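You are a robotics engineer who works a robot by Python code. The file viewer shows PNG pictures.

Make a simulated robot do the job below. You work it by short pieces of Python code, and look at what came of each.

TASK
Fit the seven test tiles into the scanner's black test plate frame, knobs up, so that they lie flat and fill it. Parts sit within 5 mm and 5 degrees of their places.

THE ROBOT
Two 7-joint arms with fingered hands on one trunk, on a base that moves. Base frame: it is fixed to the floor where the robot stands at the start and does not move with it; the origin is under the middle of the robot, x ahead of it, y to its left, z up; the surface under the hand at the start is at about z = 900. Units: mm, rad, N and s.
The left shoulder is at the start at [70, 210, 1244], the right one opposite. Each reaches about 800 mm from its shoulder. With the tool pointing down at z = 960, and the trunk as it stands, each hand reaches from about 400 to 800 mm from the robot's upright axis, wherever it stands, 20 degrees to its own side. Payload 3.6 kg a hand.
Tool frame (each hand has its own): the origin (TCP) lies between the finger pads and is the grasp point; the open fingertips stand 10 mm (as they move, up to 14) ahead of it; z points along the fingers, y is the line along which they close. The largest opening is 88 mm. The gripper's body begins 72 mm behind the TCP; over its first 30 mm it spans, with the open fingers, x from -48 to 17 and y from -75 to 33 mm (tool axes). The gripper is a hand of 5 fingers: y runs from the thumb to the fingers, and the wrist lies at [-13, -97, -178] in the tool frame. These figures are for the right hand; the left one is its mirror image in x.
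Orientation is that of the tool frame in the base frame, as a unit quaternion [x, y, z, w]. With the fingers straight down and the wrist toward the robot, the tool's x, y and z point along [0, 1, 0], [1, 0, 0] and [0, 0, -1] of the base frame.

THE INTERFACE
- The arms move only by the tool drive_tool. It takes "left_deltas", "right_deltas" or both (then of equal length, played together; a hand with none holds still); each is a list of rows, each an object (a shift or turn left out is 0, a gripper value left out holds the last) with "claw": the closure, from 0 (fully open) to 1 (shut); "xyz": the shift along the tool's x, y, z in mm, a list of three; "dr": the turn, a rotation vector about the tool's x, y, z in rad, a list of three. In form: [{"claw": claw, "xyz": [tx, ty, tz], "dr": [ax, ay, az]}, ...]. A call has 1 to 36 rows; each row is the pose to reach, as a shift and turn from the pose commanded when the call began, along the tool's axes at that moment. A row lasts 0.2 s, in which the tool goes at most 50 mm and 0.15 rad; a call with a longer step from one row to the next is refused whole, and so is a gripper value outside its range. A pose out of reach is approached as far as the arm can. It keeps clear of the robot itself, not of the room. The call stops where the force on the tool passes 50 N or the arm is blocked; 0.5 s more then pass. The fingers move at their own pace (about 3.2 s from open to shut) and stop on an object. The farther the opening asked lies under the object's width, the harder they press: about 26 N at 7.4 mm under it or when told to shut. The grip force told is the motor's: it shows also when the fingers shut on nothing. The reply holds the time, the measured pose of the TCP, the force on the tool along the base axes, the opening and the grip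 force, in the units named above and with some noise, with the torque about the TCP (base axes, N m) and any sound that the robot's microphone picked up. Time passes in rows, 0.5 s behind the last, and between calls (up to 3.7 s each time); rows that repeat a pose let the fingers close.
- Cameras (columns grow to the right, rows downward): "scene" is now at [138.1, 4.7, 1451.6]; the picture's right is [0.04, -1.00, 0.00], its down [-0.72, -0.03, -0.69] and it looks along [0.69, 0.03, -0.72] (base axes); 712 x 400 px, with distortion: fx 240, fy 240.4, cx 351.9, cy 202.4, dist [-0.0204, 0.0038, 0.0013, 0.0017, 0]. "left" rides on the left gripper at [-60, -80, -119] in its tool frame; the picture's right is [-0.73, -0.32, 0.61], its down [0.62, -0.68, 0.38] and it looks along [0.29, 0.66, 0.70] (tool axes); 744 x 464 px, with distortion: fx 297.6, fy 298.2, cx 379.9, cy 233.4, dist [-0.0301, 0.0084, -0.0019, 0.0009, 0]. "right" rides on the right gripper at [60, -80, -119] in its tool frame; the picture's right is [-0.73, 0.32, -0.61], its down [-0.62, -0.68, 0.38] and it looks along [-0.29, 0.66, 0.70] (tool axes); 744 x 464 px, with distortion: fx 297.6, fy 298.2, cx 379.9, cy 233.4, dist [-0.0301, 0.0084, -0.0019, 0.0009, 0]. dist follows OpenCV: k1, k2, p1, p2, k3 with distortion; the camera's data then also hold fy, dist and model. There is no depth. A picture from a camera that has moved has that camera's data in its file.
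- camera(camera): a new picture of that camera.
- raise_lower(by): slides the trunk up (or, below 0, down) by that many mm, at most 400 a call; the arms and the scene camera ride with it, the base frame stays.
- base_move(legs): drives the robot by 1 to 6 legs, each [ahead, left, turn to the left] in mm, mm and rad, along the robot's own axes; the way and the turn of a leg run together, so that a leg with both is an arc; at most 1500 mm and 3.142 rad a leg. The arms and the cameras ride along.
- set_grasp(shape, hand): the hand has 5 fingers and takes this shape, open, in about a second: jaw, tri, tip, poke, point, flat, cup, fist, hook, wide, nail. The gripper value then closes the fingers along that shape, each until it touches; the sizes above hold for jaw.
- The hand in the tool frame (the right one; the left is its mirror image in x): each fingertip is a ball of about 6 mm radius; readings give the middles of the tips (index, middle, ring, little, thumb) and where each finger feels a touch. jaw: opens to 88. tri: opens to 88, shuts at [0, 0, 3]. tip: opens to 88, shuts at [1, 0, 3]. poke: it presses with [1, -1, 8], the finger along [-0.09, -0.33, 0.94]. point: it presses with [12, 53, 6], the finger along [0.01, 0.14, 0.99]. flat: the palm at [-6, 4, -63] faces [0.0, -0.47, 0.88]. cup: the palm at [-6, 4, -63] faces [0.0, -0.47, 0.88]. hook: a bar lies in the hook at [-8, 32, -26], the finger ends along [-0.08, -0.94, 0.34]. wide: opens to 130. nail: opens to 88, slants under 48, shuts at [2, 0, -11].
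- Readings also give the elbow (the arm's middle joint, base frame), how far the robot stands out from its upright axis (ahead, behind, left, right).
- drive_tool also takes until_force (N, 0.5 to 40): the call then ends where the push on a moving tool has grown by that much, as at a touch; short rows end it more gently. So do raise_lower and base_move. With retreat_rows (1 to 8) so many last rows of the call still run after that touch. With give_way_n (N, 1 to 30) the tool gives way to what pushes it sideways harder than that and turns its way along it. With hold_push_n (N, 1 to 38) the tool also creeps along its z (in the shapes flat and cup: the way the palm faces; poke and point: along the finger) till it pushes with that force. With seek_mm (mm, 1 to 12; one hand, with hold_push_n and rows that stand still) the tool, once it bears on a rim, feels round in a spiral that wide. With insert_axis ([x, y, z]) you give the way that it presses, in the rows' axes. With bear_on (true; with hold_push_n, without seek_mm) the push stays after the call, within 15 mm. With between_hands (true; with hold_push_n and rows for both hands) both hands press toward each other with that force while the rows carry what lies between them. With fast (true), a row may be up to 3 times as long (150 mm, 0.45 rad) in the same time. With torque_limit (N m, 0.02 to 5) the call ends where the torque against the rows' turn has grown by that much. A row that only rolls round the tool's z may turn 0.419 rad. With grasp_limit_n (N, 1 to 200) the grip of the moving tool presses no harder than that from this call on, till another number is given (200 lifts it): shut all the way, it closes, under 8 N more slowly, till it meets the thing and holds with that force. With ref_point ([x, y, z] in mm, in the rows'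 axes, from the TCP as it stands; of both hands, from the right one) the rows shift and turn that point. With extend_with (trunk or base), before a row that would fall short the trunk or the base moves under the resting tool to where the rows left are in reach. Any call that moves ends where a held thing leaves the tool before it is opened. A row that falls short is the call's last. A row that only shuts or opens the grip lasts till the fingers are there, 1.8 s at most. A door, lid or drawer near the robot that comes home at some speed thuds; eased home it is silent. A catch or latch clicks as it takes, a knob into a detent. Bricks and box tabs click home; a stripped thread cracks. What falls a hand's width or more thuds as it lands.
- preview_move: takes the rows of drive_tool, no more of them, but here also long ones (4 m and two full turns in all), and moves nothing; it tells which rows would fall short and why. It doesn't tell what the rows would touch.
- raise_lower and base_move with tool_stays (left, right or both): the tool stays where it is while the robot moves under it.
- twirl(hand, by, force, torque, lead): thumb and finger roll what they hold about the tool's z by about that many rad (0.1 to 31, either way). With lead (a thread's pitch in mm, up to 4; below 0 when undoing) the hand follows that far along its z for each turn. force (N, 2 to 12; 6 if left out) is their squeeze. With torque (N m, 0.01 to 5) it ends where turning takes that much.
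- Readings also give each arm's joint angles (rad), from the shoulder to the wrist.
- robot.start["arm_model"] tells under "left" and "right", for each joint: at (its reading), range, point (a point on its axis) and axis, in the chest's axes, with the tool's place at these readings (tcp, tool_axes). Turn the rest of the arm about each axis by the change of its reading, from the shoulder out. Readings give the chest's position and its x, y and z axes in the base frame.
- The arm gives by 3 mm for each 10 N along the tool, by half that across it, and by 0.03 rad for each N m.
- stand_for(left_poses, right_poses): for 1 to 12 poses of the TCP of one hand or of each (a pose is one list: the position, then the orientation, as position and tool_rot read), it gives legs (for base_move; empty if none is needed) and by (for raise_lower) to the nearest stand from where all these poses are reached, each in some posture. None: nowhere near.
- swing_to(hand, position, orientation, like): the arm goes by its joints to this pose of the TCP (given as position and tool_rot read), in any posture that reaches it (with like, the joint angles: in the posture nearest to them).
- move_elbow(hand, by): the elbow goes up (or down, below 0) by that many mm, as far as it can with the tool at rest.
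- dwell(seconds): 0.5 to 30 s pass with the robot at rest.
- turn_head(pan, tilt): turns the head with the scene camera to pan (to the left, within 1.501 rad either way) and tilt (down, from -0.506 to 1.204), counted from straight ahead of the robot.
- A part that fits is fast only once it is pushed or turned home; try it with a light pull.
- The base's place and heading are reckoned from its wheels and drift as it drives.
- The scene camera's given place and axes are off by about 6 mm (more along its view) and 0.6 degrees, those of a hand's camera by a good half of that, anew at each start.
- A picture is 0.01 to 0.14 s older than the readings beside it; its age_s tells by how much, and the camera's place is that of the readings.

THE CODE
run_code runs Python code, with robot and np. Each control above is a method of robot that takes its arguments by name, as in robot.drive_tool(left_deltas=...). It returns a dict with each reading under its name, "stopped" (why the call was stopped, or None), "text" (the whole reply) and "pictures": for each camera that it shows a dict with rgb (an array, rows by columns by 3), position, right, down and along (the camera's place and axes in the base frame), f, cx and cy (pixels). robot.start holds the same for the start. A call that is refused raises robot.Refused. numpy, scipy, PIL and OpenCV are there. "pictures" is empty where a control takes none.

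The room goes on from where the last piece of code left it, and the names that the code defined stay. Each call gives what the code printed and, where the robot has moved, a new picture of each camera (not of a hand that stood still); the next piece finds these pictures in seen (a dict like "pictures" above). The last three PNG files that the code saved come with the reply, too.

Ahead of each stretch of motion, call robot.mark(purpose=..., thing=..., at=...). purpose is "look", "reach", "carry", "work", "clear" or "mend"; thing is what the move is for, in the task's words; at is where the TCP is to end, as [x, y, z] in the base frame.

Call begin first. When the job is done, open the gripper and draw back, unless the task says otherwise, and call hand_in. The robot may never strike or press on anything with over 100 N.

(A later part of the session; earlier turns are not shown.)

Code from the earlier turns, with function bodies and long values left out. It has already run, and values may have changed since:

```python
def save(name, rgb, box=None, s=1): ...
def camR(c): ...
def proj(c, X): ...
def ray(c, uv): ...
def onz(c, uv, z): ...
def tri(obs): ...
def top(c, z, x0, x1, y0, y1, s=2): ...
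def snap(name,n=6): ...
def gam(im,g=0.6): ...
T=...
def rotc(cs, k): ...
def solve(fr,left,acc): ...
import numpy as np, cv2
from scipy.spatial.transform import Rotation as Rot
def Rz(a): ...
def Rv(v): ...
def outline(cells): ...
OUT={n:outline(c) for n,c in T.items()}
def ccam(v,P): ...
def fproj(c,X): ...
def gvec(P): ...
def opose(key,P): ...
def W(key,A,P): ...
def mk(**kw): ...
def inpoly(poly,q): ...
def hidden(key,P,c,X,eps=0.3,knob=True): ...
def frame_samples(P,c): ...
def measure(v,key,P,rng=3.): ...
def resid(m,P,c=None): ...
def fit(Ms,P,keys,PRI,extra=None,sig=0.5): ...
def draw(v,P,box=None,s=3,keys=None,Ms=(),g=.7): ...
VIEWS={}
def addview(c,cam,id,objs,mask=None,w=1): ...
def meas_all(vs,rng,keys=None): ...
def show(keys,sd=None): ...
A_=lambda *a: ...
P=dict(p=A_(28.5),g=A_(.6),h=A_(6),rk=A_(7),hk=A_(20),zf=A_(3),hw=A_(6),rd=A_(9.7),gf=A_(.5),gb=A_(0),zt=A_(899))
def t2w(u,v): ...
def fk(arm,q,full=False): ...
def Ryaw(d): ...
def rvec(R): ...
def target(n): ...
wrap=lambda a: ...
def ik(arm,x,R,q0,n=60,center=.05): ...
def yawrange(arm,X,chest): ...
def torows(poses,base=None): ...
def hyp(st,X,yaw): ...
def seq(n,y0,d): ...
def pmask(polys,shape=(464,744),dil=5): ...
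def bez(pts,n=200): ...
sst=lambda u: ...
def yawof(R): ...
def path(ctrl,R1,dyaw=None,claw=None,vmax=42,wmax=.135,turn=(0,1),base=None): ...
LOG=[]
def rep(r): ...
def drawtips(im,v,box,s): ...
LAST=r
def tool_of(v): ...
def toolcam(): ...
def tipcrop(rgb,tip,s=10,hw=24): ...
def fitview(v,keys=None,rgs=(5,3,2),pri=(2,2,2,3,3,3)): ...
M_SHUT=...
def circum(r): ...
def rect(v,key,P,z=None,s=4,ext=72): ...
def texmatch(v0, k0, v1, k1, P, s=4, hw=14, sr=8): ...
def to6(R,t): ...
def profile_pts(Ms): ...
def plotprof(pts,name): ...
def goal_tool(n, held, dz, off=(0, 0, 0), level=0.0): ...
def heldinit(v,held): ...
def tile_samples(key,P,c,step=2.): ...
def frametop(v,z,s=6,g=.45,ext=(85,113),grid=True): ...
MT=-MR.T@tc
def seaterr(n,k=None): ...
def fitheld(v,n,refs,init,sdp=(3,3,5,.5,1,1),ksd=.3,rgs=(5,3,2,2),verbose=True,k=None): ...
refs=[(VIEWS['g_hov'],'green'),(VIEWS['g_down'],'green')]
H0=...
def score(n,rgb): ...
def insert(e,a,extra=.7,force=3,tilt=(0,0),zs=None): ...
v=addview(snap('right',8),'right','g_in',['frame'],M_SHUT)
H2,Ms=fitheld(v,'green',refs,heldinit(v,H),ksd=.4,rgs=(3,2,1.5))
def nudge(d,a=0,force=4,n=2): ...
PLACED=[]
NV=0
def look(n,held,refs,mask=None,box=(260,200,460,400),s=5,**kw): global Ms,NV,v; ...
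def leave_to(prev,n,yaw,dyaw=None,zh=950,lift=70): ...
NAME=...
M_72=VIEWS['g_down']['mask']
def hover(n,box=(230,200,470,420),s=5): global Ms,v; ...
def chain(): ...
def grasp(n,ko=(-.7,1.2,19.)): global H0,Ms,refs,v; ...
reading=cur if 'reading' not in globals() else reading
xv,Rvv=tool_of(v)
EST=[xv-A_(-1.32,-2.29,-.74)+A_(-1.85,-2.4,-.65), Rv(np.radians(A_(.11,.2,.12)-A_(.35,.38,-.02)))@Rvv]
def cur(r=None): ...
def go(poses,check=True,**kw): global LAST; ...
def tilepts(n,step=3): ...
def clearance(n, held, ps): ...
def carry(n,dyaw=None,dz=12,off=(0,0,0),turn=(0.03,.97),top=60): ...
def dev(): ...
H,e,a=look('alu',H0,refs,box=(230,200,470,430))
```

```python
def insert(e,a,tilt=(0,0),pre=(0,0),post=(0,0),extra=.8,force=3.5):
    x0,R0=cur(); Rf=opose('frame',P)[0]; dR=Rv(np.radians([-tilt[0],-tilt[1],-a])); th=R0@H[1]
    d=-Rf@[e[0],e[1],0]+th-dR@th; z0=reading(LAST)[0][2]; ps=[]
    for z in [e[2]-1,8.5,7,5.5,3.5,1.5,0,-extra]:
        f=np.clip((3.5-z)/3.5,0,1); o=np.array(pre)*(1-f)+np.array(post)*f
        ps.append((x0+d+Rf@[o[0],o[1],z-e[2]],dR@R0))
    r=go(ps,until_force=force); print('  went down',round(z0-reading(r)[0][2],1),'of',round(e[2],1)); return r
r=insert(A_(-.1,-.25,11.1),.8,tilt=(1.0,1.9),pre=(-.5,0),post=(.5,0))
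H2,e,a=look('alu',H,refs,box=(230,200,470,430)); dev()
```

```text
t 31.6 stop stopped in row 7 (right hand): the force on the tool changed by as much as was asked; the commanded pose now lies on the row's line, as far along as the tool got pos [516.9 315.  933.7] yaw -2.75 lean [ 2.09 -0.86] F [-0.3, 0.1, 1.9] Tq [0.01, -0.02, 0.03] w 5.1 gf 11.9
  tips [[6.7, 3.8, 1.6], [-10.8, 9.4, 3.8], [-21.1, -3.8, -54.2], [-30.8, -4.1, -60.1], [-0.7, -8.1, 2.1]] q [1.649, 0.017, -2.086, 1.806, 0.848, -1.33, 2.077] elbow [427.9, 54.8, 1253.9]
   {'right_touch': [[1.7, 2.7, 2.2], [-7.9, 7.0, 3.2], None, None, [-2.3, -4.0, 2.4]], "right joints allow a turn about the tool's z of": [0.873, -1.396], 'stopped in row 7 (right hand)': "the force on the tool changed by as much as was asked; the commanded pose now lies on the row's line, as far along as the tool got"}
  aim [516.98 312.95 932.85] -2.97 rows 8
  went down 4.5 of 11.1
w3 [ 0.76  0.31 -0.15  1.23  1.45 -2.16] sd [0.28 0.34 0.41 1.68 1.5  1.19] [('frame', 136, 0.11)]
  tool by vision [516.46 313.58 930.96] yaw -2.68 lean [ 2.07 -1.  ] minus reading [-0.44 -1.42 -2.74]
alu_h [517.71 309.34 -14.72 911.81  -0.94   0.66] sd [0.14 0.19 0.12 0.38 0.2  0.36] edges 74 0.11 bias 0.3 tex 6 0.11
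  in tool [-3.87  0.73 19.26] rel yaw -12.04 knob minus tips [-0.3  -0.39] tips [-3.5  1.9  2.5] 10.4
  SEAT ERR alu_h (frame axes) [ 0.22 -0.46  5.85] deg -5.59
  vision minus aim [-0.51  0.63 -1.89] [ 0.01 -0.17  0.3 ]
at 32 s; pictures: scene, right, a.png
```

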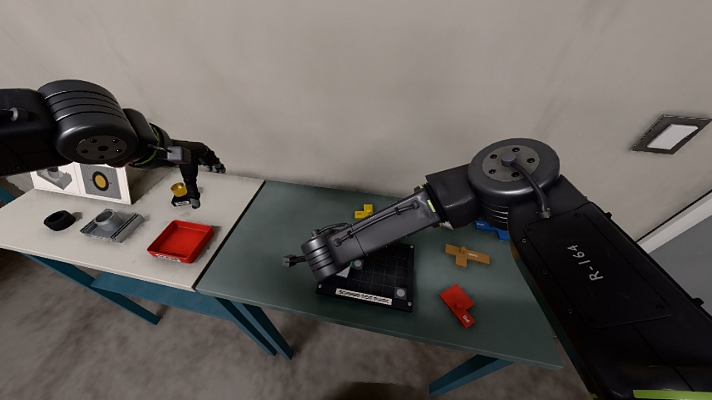

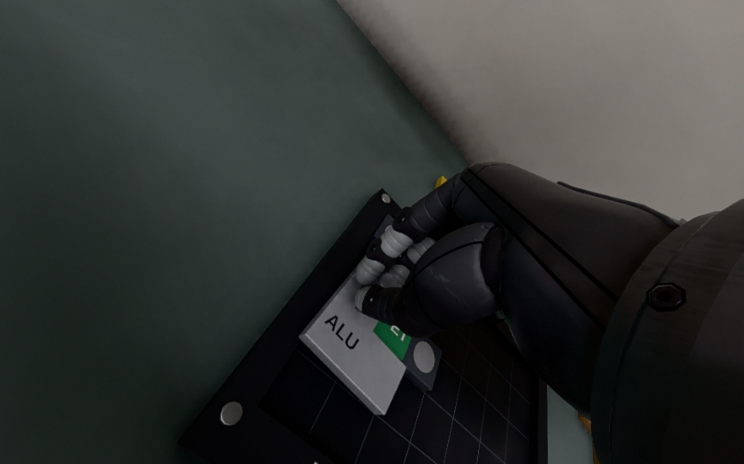

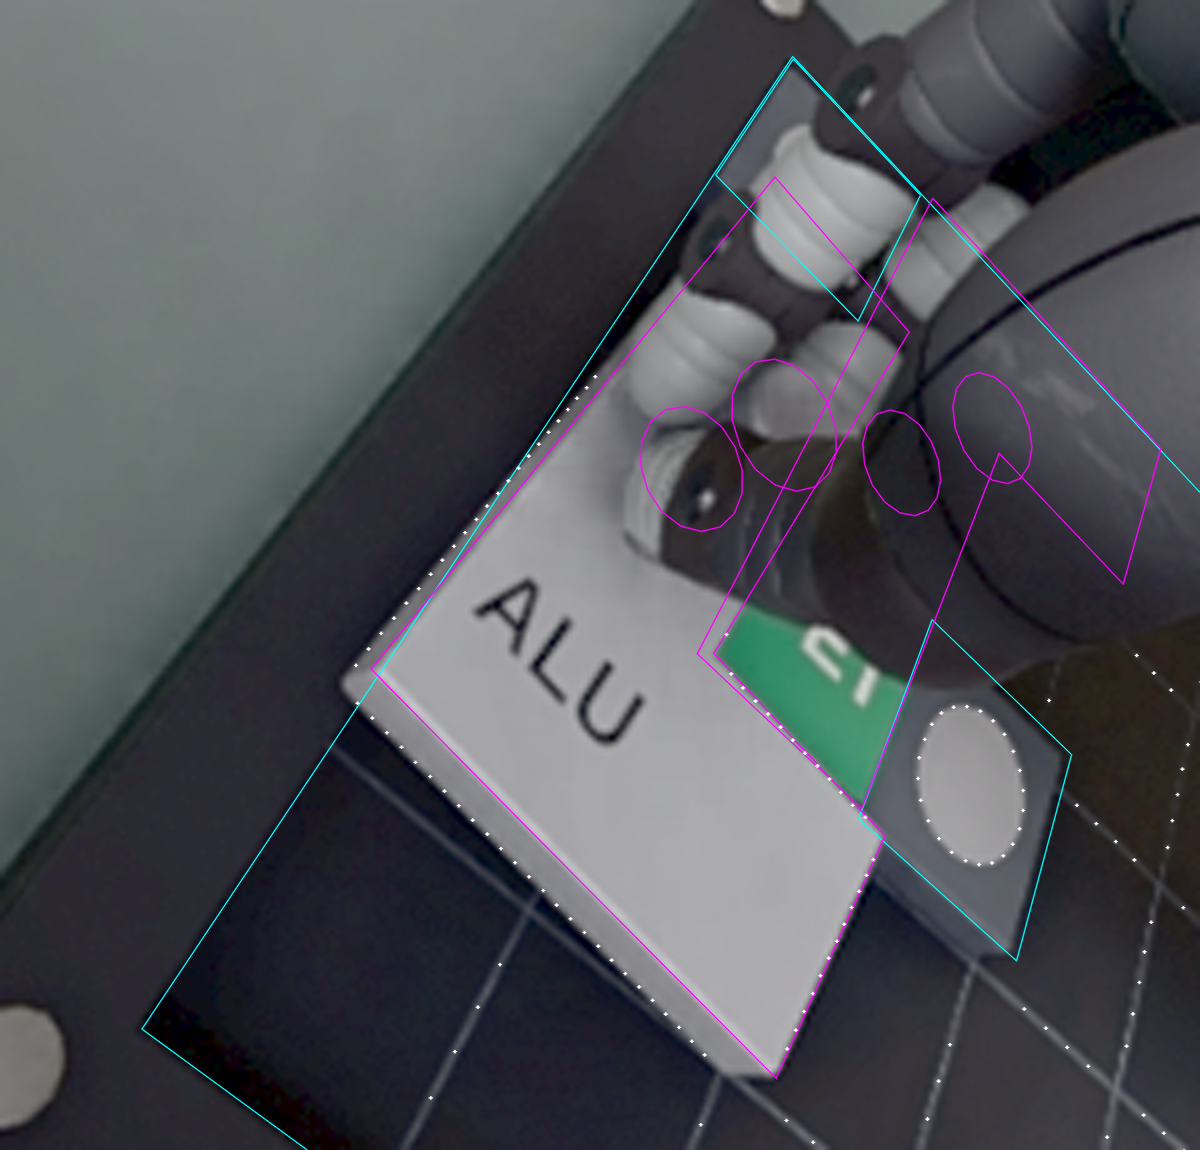

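```python
def anchor(): 
    x,R=tool_of(v); EST[:]=[x,R]
def adjust(held,d,a,tilt=(0,0),fr=((1,0),(1,.5),(1,1)),**kw):
    x0,R0=cur(); Rf=opose('frame',P)[0]; th=R0@held[1]; ps=[]
    for fz,f in fr:
        dR=Rv(np.radians([tilt[0],tilt[1],a])*f); ps.append((x0+Rf@[d[0]*f,d[1]*f,d[2]*fz]+th-dR@th,dR@R0))
    return go(ps,**kw)
anchor()
robot.mark(purpose='mend',thing=NAME['alu'],at=list(cur()[0]+[0,0,2.5]))
r=adjust(H2,(-.6,.5,2.7),5.0)
H3,e,a=look('alu',H2,refs,box=(230,200,470,430)); dev()
```

```text
t 32.8 stop None pos [513.4 316.5 936. ] yaw 2.27 lean [ 2.05 -1.01] F [-0.5, -0.6, -0.1] Tq [0.03, 0.0, 0.0] w 4.8 gf 12.8
  tips [[7.2, 2.7, 2.4], [-8.0, 11.3, 4.2], [-21.1, -3.8, -54.2], [-30.8, -4.1, -60.1], [-4.5, -8.4, 1.5]] q [1.663, 0.04, -2.089, 1.834, 0.822, -1.283, 2.023] elbow [432.1, 51.8, 1257.9]
   {'right_touch': [None, [-7.7, 8.4, 2.8], None, None, [-6.4, -5.1, 2.3]], "right joints allow a turn about the tool's z of": [1.047, -1.396]}
  aim [515.59 314.04 933.66] 2.32 rows 3
w4 [ 0.41  0.76  0.2   0.31 -0.16  0.7 ] sd [0.34 0.39 0.43 1.79 1.74 1.3 ] [('frame', 112, 0.14)]
  tool by vision [515.   314.56 933.64] yaw 2.11 lean [ 2.05 -0.95] minus reading [ 1.6  -1.94 -2.36]
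alu_h [516.81 310.63 -10.99 914.55  -1.6    0.83] sd [0.36 0.26 1.19 0.48 0.84 0.96] edges 5 0.71 bias -0.06 tex 0 
  in tool [-3.65  1.   19.2 ] rel yaw -13.1 knob minus tips [-0.26 -0.15] tips [-3.2  2.   2.7] 10.5
  SEAT ERR alu_h (frame axes) [-0.86  0.67  8.6 ] deg -1.86
  vision minus aim [-0.59  0.51 -0.03] [-0.13  0.09 -0.22]
at 33 s; pictures: scene, right, a.png
```

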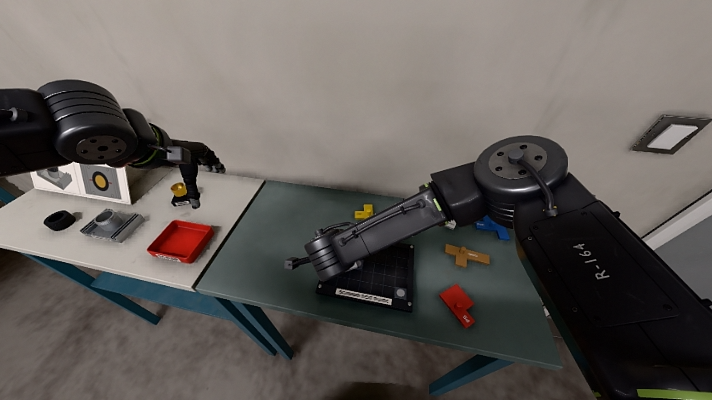

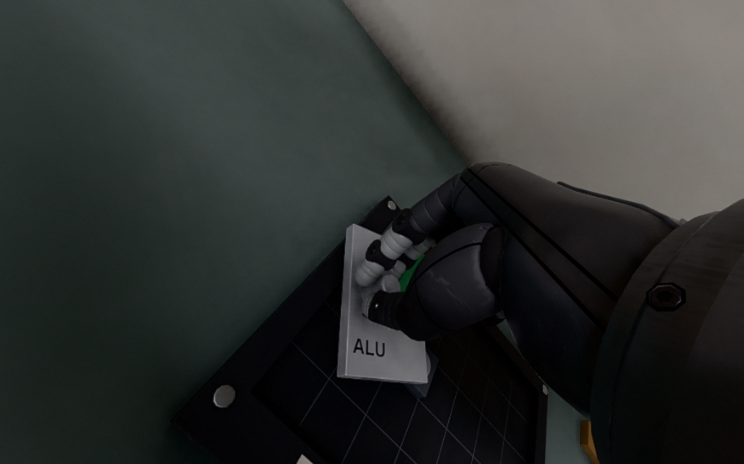

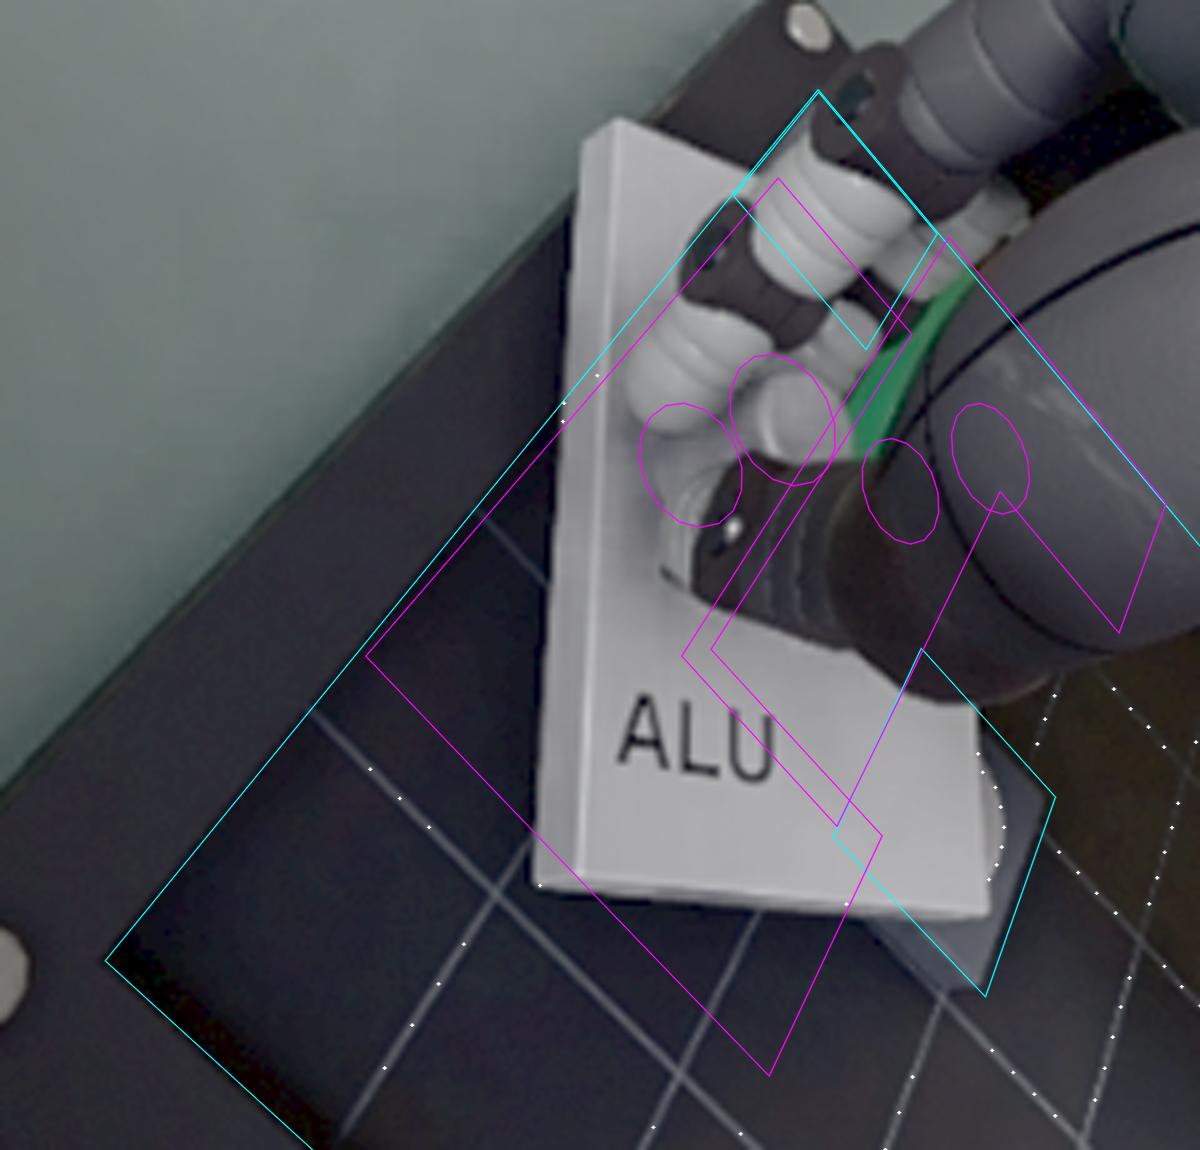

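```python
def search(v,n,init,angs=np.arange(-60,61,3),k=None):
    k=k or n+'_h'; best=[]
    v['objs']=[q for q in v['objs'] if q.split('_')[0]!=n]+[k]
    for a in angs:
        q=np.array(init,float); q[2]+=a; P[k]=q; m=measure(v,k,P,5); best.append(0 if m is None else len(m['uv']))
    q=np.array(init,float); q[2]+=angs[int(np.argmax(np.convolve(best,[1,2,1],'same')))]; return q
q=search(v,'alu',heldinit(v,H2)); print(q)
H3,Ms=fitheld(v,'alu',refs,q,sdp=(4,4,5,1.5,4,4),ksd=3,rgs=(10,6,4,3,2,1.5)); seaterr('alu')
save('a.png',draw(v,P,(270,190,470,420),5,Ms=Ms,g=.5))
c=snap('right',4); save('b.png',gam(c['rgb'],.5),(270,190,470,420),5)
c=snap('left',4); save('c.png',gam(c['rgb'],.5),(544,50,744,300),4)
```

```text
[516.561641   310.39741397  23.06504191 914.48781308  -1.12299832   0.6681424 ]
alu_h [515.79 309.7   24.67 915.39   0.21   0.73] sd [0.35 0.35 0.13 0.55 0.16 0.26] edges 77 0.38 bias 0.03 tex 6 0.07
  in tool [-4.56 -0.04 18.34] rel yaw 22.57 knob minus tips [-1.67 -1.27] tips [-3.2  2.   2.7] 10.5
  SEAT ERR alu_h (frame axes) [-1.73 -0.42  9.44] deg 33.8
at 33 s; pictures: a.png, b.png, c.png
```

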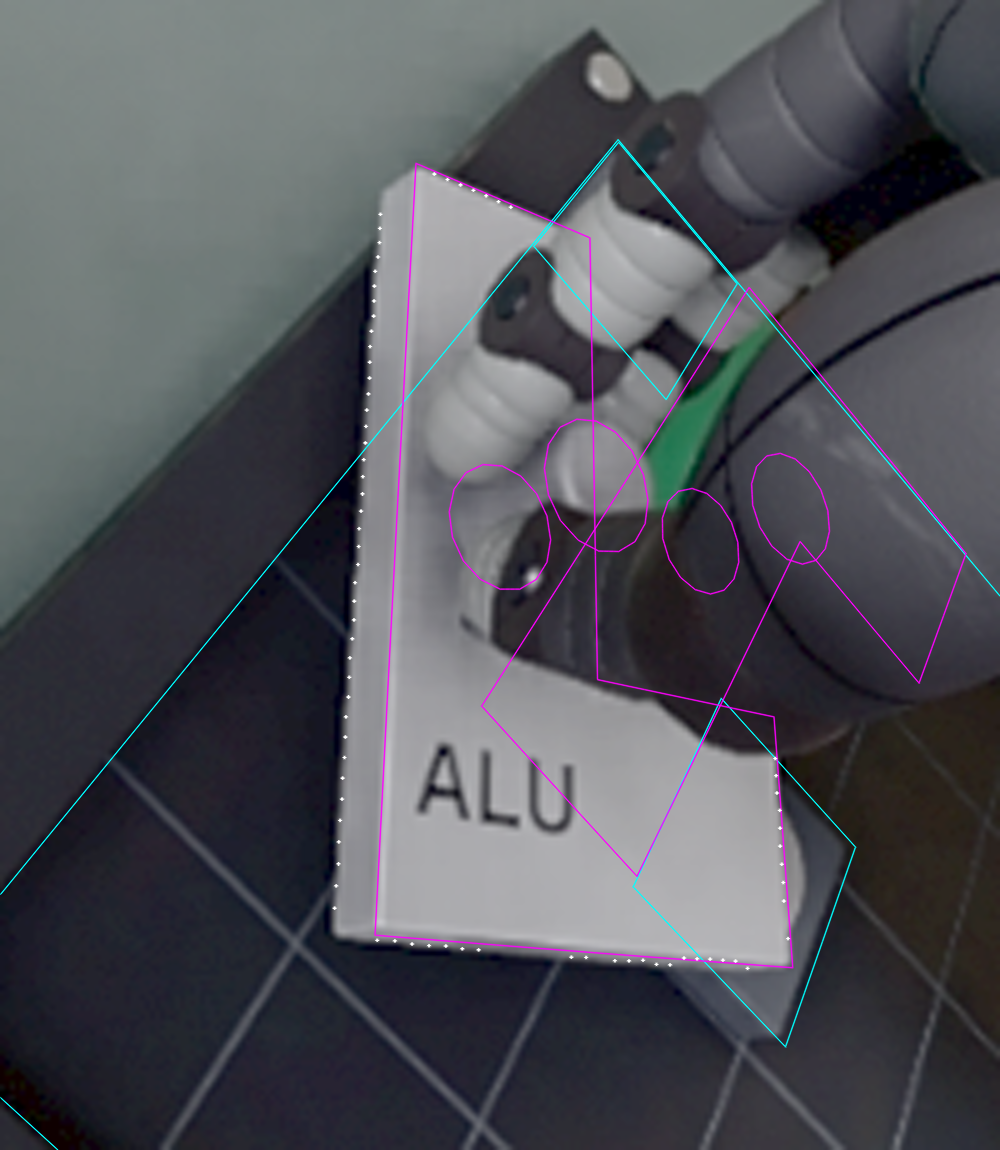

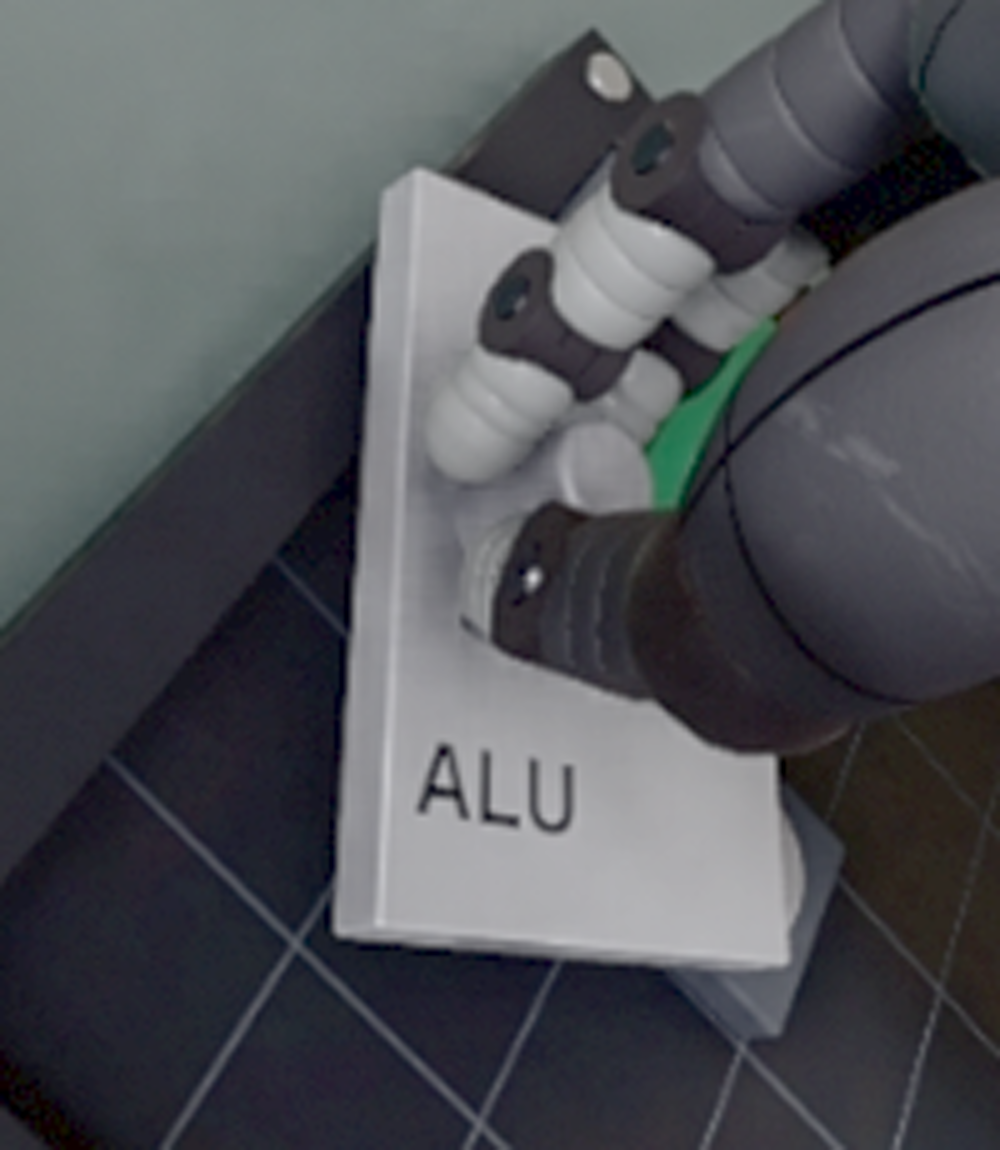

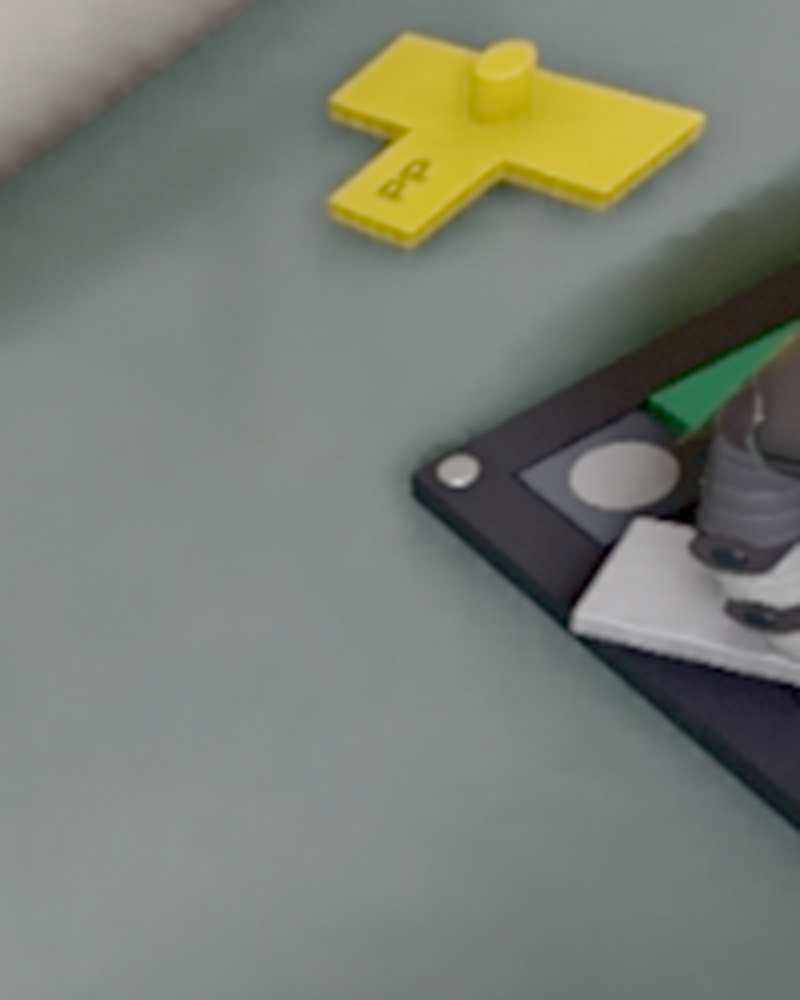

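```python
r=go([(*cur(),1.0)],check=False,grasp_limit_n=5)
def look(n,held,refs,mask=None,box=(250,190,480,430),s=5,wide=False,**kw):
    global NV,v,Ms
    NV+=1
    v=addview(snap('right',8),'right','w%d'%NV,['frame']+[q+'_in' for q in PLACED],M_SHUT if mask is None else mask); v['r']=LAST
    P[n+'_h']=heldinit(v,held); v['objs'].append(n+'_h'); Mf=fitview(v,['frame'],rgs=(6,3,2))
    q=heldinit(v,held)
    if wide: q=search(v,n,q)
    h,Ms=fitheld(v,n,refs,q,**{**dict(ksd=.6,rgs=(8,5,3,2,1.5),sdp=(3,3,5,.5,1.5,1.5)),**kw}); e,a=seaterr(n)
    save('a.png',draw(v,P,box,s,Ms=Ms+Mf,g=.5)); return h,e,a
H3=(H3[0],H3[1]+[-.3,.4,.6])
H4,e,a=look('alu',H3,refs,wide=True,ksd=3); dev()
c=toolcam(); d=ray(c,[[376,248],[402,218]]); print(MT+d*((13-MT[0])/d[:,0])[:,None])
```

```text
t 33.7 stop None pos [513.4 316.4 936. ] yaw 2.11 lean [ 2.12 -0.93] F [-0.4, 0.2, -1.4] Tq [-0.01, -0.02, -0.01] w 5.4 gf 5.5
  tips [[7.2, 2.7, 2.4], [-8.0, 11.3, 4.2], [-21.1, -3.8, -54.2], [-30.8, -4.1, -60.1], [-0.7, -9.2, 1.9]] q [1.662, 0.04, -2.089, 1.834, 0.822, -1.285, 2.021] elbow [432.1, 51.8, 1257.9]
   {'left_mean force': [0.09, -0.06, -0.18], 'right_mean force': [-0.13, -0.02, -0.57], 'right_touch': [[1.8, 3.2, 2.4], [-5.7, 7.7, 5.1], None, None, [-2.7, -5.0, 1.8]], "right joints allow a turn about the tool's z of": [1.047, -1.396]}
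  aim [515.59 314.04 933.66] 2.32 rows 1
w5 [ 0.31  0.89  0.21  0.46 -0.25  0.16] sd [0.35 0.39 0.43 1.79 1.76 1.35] [('frame', 113, 0.08)]
  tool by vision [514.95 314.52 933.6 ] yaw 2.11 lean [ 2.03 -0.97] minus reading [ 1.55 -1.88 -2.4 ]
alu_h [516.43 311.38   2.02 914.59   1.44  -0.41] sd [0.19 0.23 0.1  0.45 0.21 0.26] edges 84 0.09 bias 0.13 tex 6 0.06
  in tool [-2.84  0.71 19.1 ] rel yaw -0.09 knob minus tips [ 0.07 -0.17] tips [-3.6  1.3  2.8] 10.9
  SEAT ERR alu_h (frame axes) [-1.36  1.35  8.63] deg 11.15
  vision minus aim [-0.64  0.48 -0.06] [-0.15  0.11 -0.21]
[[ 13.          10.12515746 -11.7853235 ]
 [ 13.          24.21903777 -25.52738711]]
at 34 s; pictures: scene, a.png
```

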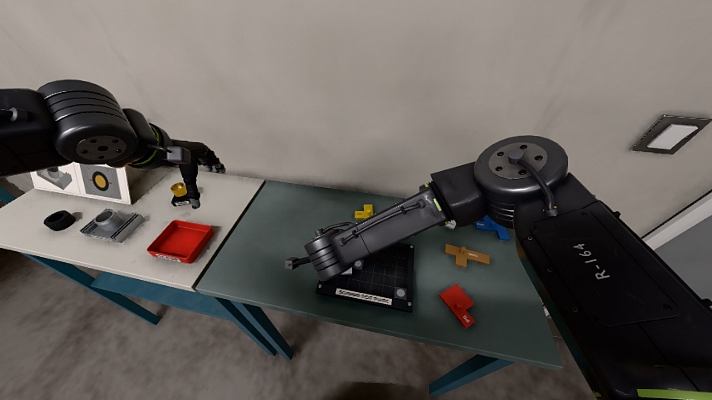

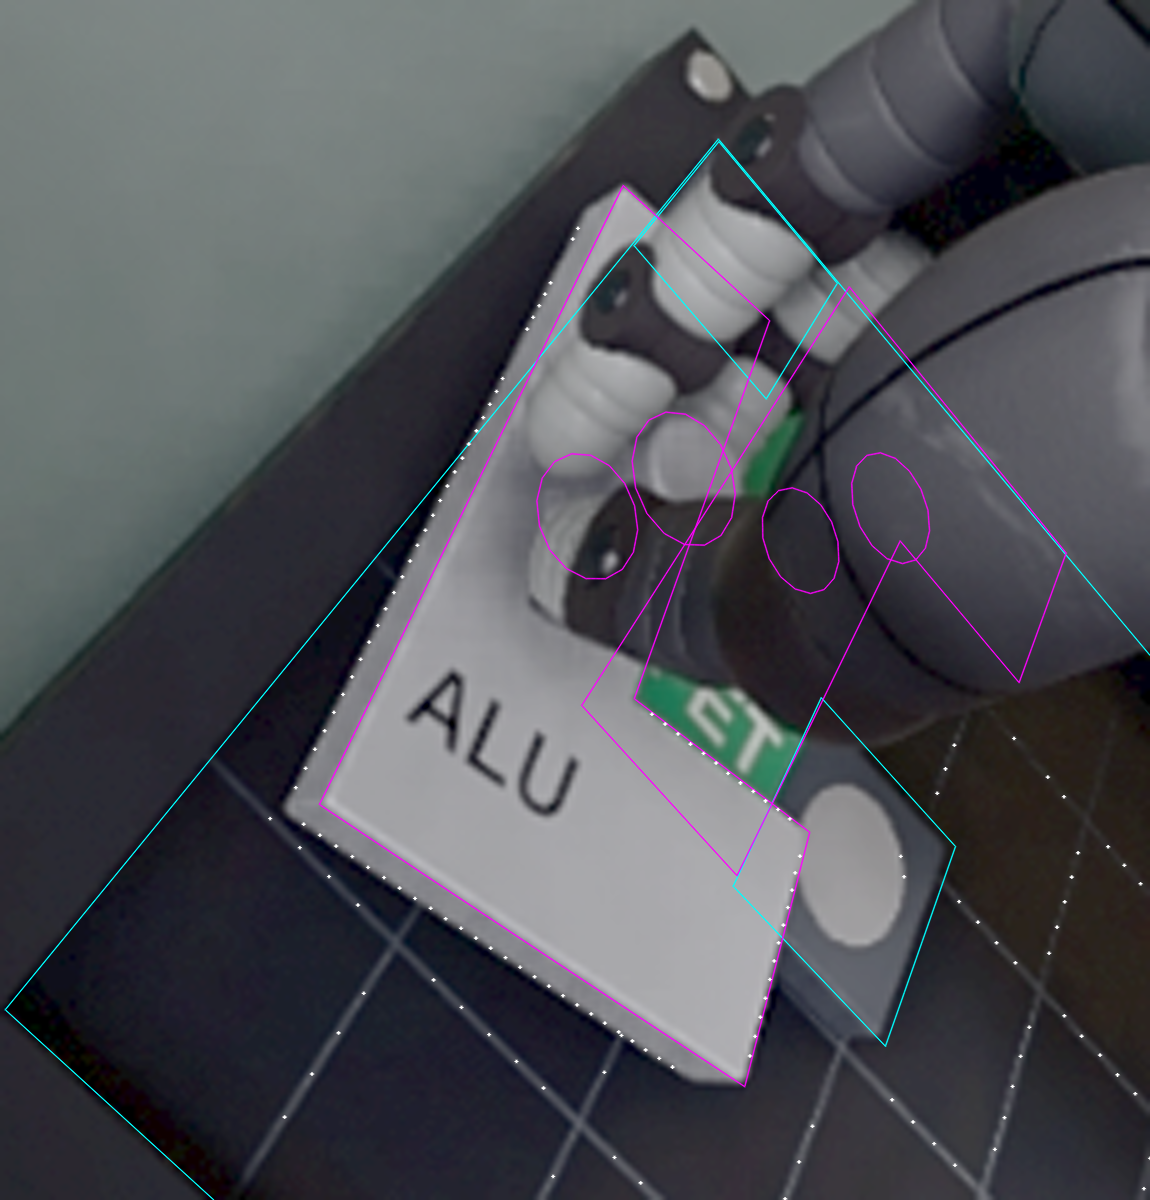

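```python
r=adjust(H4,(.7,-1.1,1.2),-11.2,fr=((1,.05),(1,.5),(1,.9),(1,1)))
H,e,a=look('alu',H4,refs,wide=True); dev()
```

```text
t 34.9 stop None pos [515.4 314.8 936.4] yaw -8.92 lean [ 1.6  -1.34] F [1.1, -0.3, -1.0] Tq [-0.01, -0.03, 0.02] w 5.5 gf 4.8
  tips [[7.2, 2.7, 2.4], [-8.5, 9.9, 5.6], [-21.4, -4.0, -54.4], [-30.9, -4.0, -59.2], [0.8, -9.6, 2.0]] q [1.677, -0.024, -2.094, 1.777, 0.932, -1.368, 2.159] elbow [429.8, 69.5, 1259.6]
   {'right_touch': [[3.3, 2.3, 3.2], [-5.5, 7.7, 4.1], None, None, [-1.0, -5.8, 1.8]], "right joints allow a turn about the tool's z of": [0.873, -1.571]}
  aim [516.73 313.09 934.86] -8.88 rows 4
w6 [ 0.41 -0.13 -0.26  2.86  0.01 -1.8 ] sd [0.25 0.36 0.29 1.66 1.23 1.09] [('frame', 145, 0.16)]
  tool by vision [515.94 313.25 934.66] yaw -8.8 lean [ 1.59 -1.31] minus reading [ 0.54 -1.55 -1.74]
alu_h [516.3  310.63 -11.63 915.37   1.66  -2.  ] sd [0.13 0.23 0.1  0.41 0.19 0.29] edges 80 0.09 bias 0.18 tex 6 0.07
  in tool [-2.18  0.16 19.34] rel yaw -2.83 knob minus tips [ 0.35 -0.2 ] tips [-3.4  0.4  3.3] 10.8
  SEAT ERR alu_h (frame axes) [-1.37  0.58  9.42] deg -2.5
  vision minus aim [-0.79  0.16 -0.2 ] [-0.09  0.36  0.07]
at 35 s; pictures: scene, right, a.png
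```

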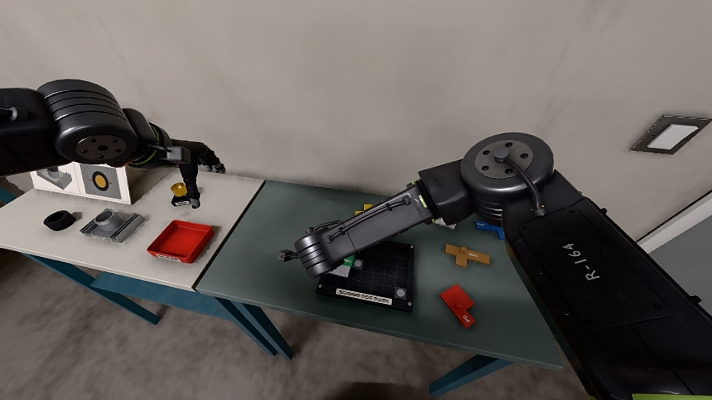

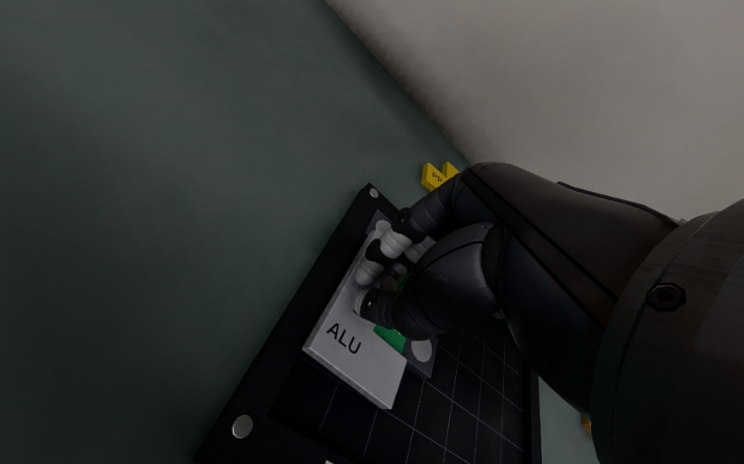

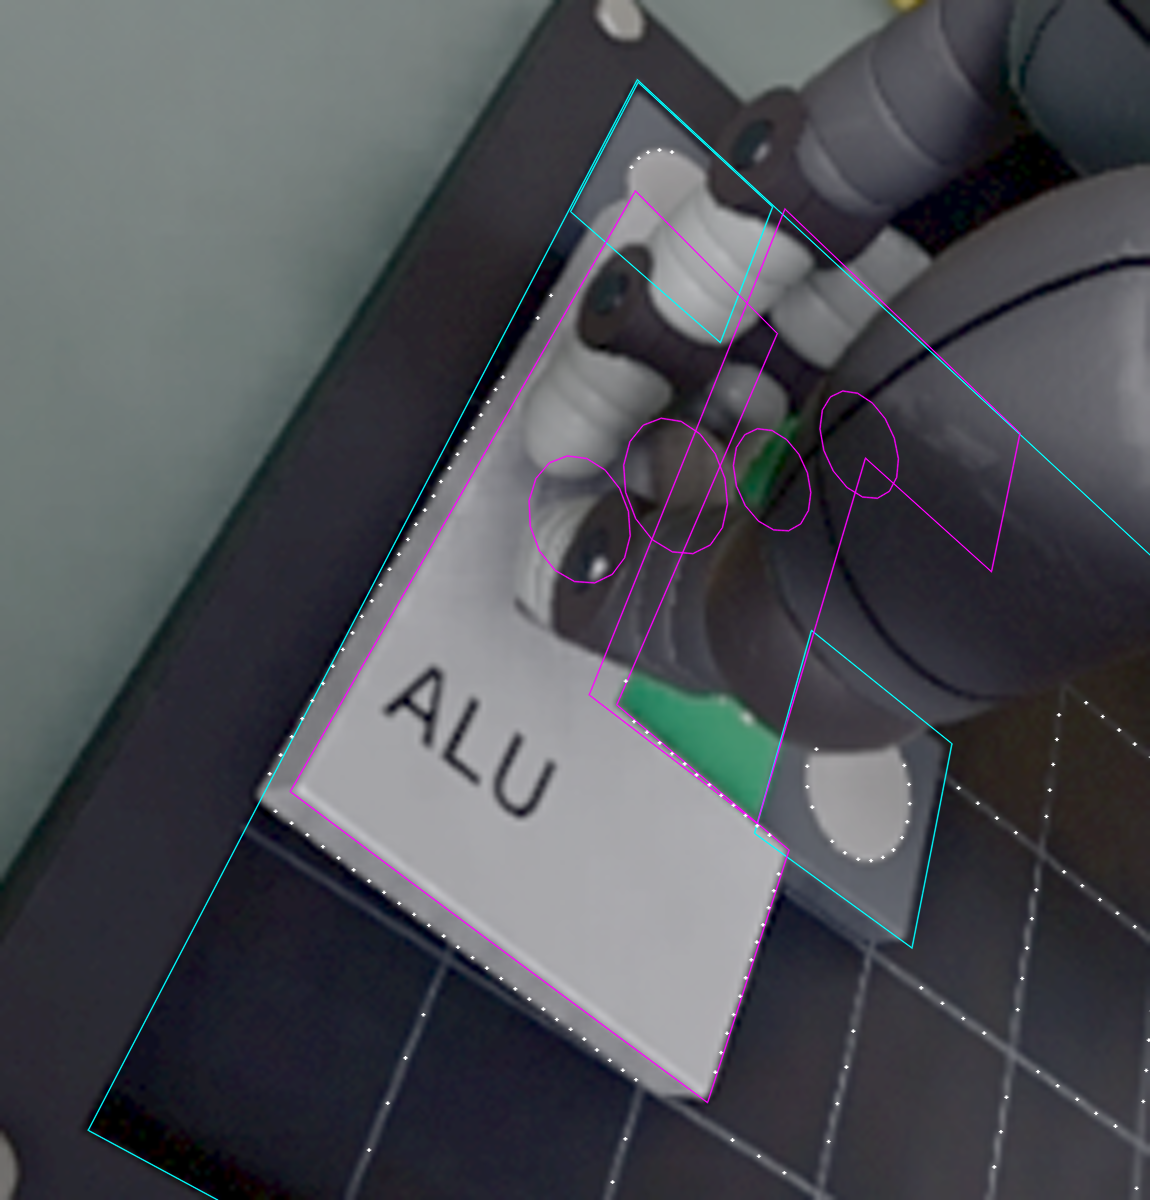

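```python
H,e,a=look('alu',H,refs); dev()
```

```text
w7 [ 0.43 -0.12 -0.27  2.92 -0.03 -1.71] sd [0.25 0.36 0.29 1.65 1.23 1.08] [('frame', 145, 0.13)]
  tool by vision [515.94 313.24 934.67] yaw -8.81 lean [ 1.6 -1.3] minus reading [ 0.54 -1.56 -1.73]
alu_h [516.35 310.54 -11.65 915.26   1.64  -2.  ] sd [0.13 0.23 0.1  0.41 0.19 0.3 ] edges 80 0.08 bias 0.21 tex 6 0.07
  in tool [-2.25  0.21 19.47] rel yaw -2.84 knob minus tips [ 0.28 -0.15] tips [-3.4  0.4  3.3] 10.8
  SEAT ERR alu_h (frame axes) [-1.31  0.51  9.31] deg -2.52
  vision minus aim [-0.79  0.15 -0.19] [-0.09  0.35  0.07]
at 35 s; pictures: a.png
```

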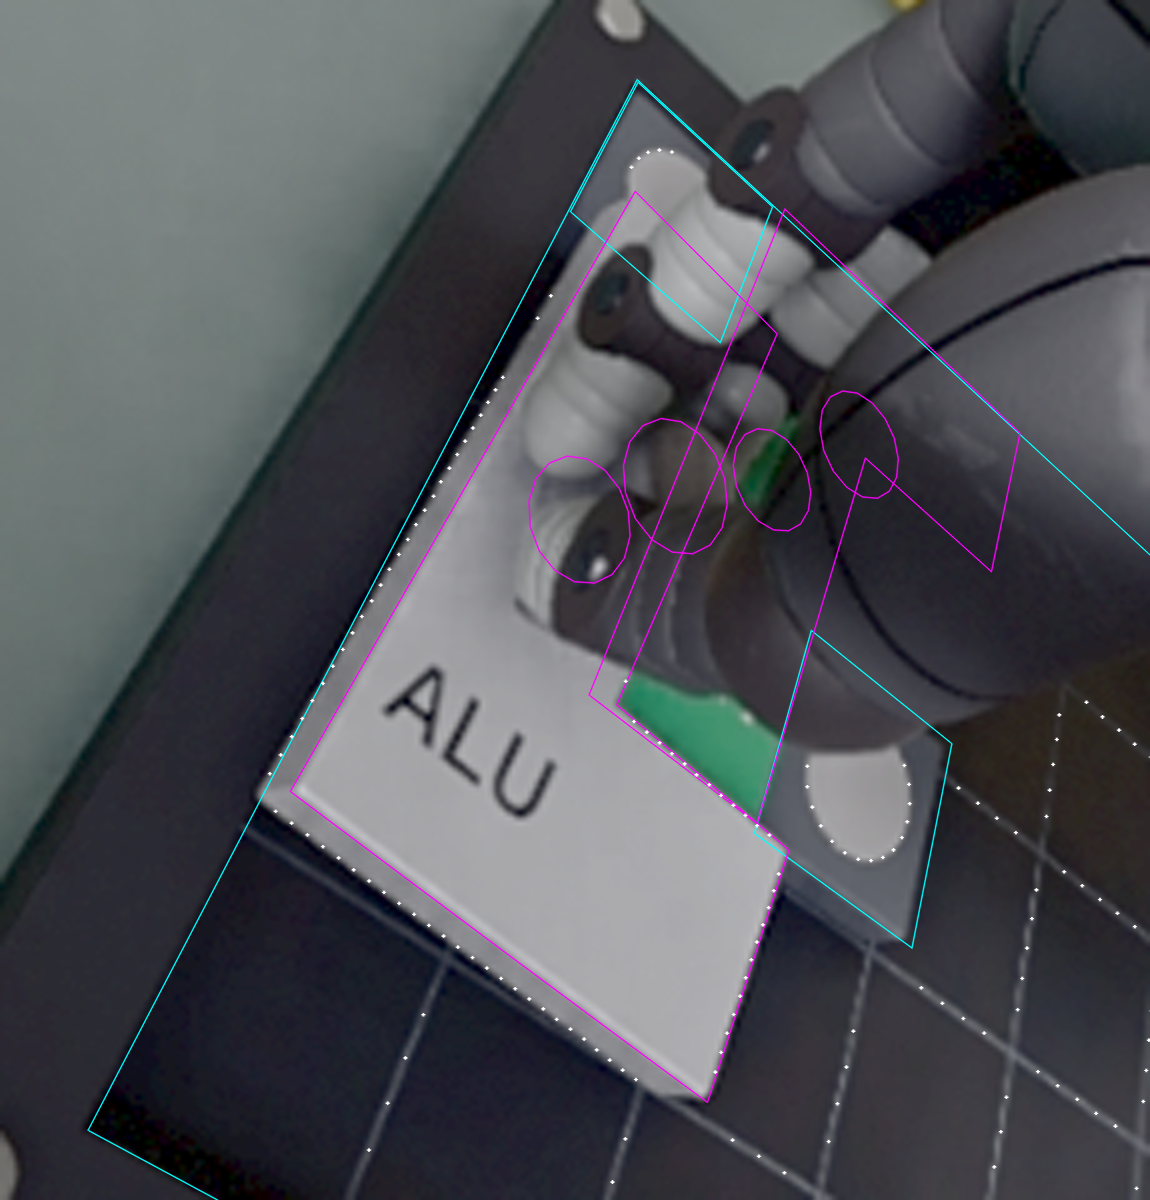

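```python
def insert(e,a,tilt=(0,0),pre=(0,0),post=(0,0),extra=.8,force=3.):
    x0,R0=cur(); Rf=opose('frame',P)[0]; dR=Rv(np.radians([-tilt[0],-tilt[1],-a])); th=R0@H[1]
    d=-Rf@[e[0],e[1],0]+th-dR@th; z0=reading(LAST)[0][2]; ps=[]
    for z in [max(min(9.3,e[2]),e[2]-1)]+[z for z in[8.5,7.2,6,4.7,3.2,1.5,0,-extra] if z<e[2]]:
        f=np.clip((3.2-z)/3.2,0,1); o=np.array(pre)*(1-f)+np.array(post)*f
        ps.append((x0+d+Rf@[o[0],o[1],z-e[2]],dR@R0))
    r=go(ps,until_force=force); print('  went down',round(z0-reading(r)[0][2],1),'of',round(e[2],1)); return r
robot.mark(purpose='carry',thing=NAME['alu'],at=list(cur()[0]-[0,0,9.4]))
r=insert(A_(-1.15,.45,9.4),-2.5,tilt=(1.0,-1.7),pre=(-.5,0),post=(.5,0))
H2,e,a=look('alu',H,refs,wide=True); dev()
```

```text
t 37.2 stop None pos [517.  314.5 926. ] yaw -6.49 lean [ 0.43 -2.38] F [0.2, 0.1, -0.2] Tq [0.02, -0.03, 0.02] w 6.1 gf 5.2
  tips [[5.3, 1.4, 2.4], [-7.5, 10.7, 3.0], [-21.4, -4.0, -54.4], [-30.9, -4.0, -59.2], [0.8, -9.6, 2.0]] q [1.656, -0.03, -2.115, 1.745, 0.925, -1.326, 2.105] elbow [428.9, 68.5, 1259.8]
   {'right_touch': [[2.2, 1.2, 1.3], [-5.8, 6.0, 3.0], None, None, [-0.8, -5.9, 2.4]], "right joints allow a turn about the tool's z of": [0.873, -1.396]}
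  aim [518.74 312.71 924.62] -6.34 rows 9
  went down 10.4 of 9.4
w8 [ 0.43  0.02 -0.54  0.61  1.22 -0.93] sd [0.27 0.37 0.41 1.69 1.47 1.2 ] [('frame', 137, 0.13)]
  tool by vision [517.87 312.36 924.75] yaw -6.56 lean [ 0.32 -2.4 ] minus reading [ 0.87 -2.14 -1.25]
alu_h [519.2  306.73 -10.12 905.73   2.15  -1.98] sd [0.22 0.28 0.22 0.45 0.52 0.61] edges 61 0.05 bias -0.75 tex 0 
  in tool [-4.66  1.76 19.25] rel yaw -3.57 knob minus tips [-0.21  1.89] tips [-5.8 -0.5  2.5] 11.3
  SEAT ERR alu_h (frame axes) [ 2.11 -2.81 -0.22] deg -0.99
  vision minus aim [-0.87 -0.35  0.13] [-0.24  0.   -0.21]
at 37 s; pictures: scene, right, a.png
```

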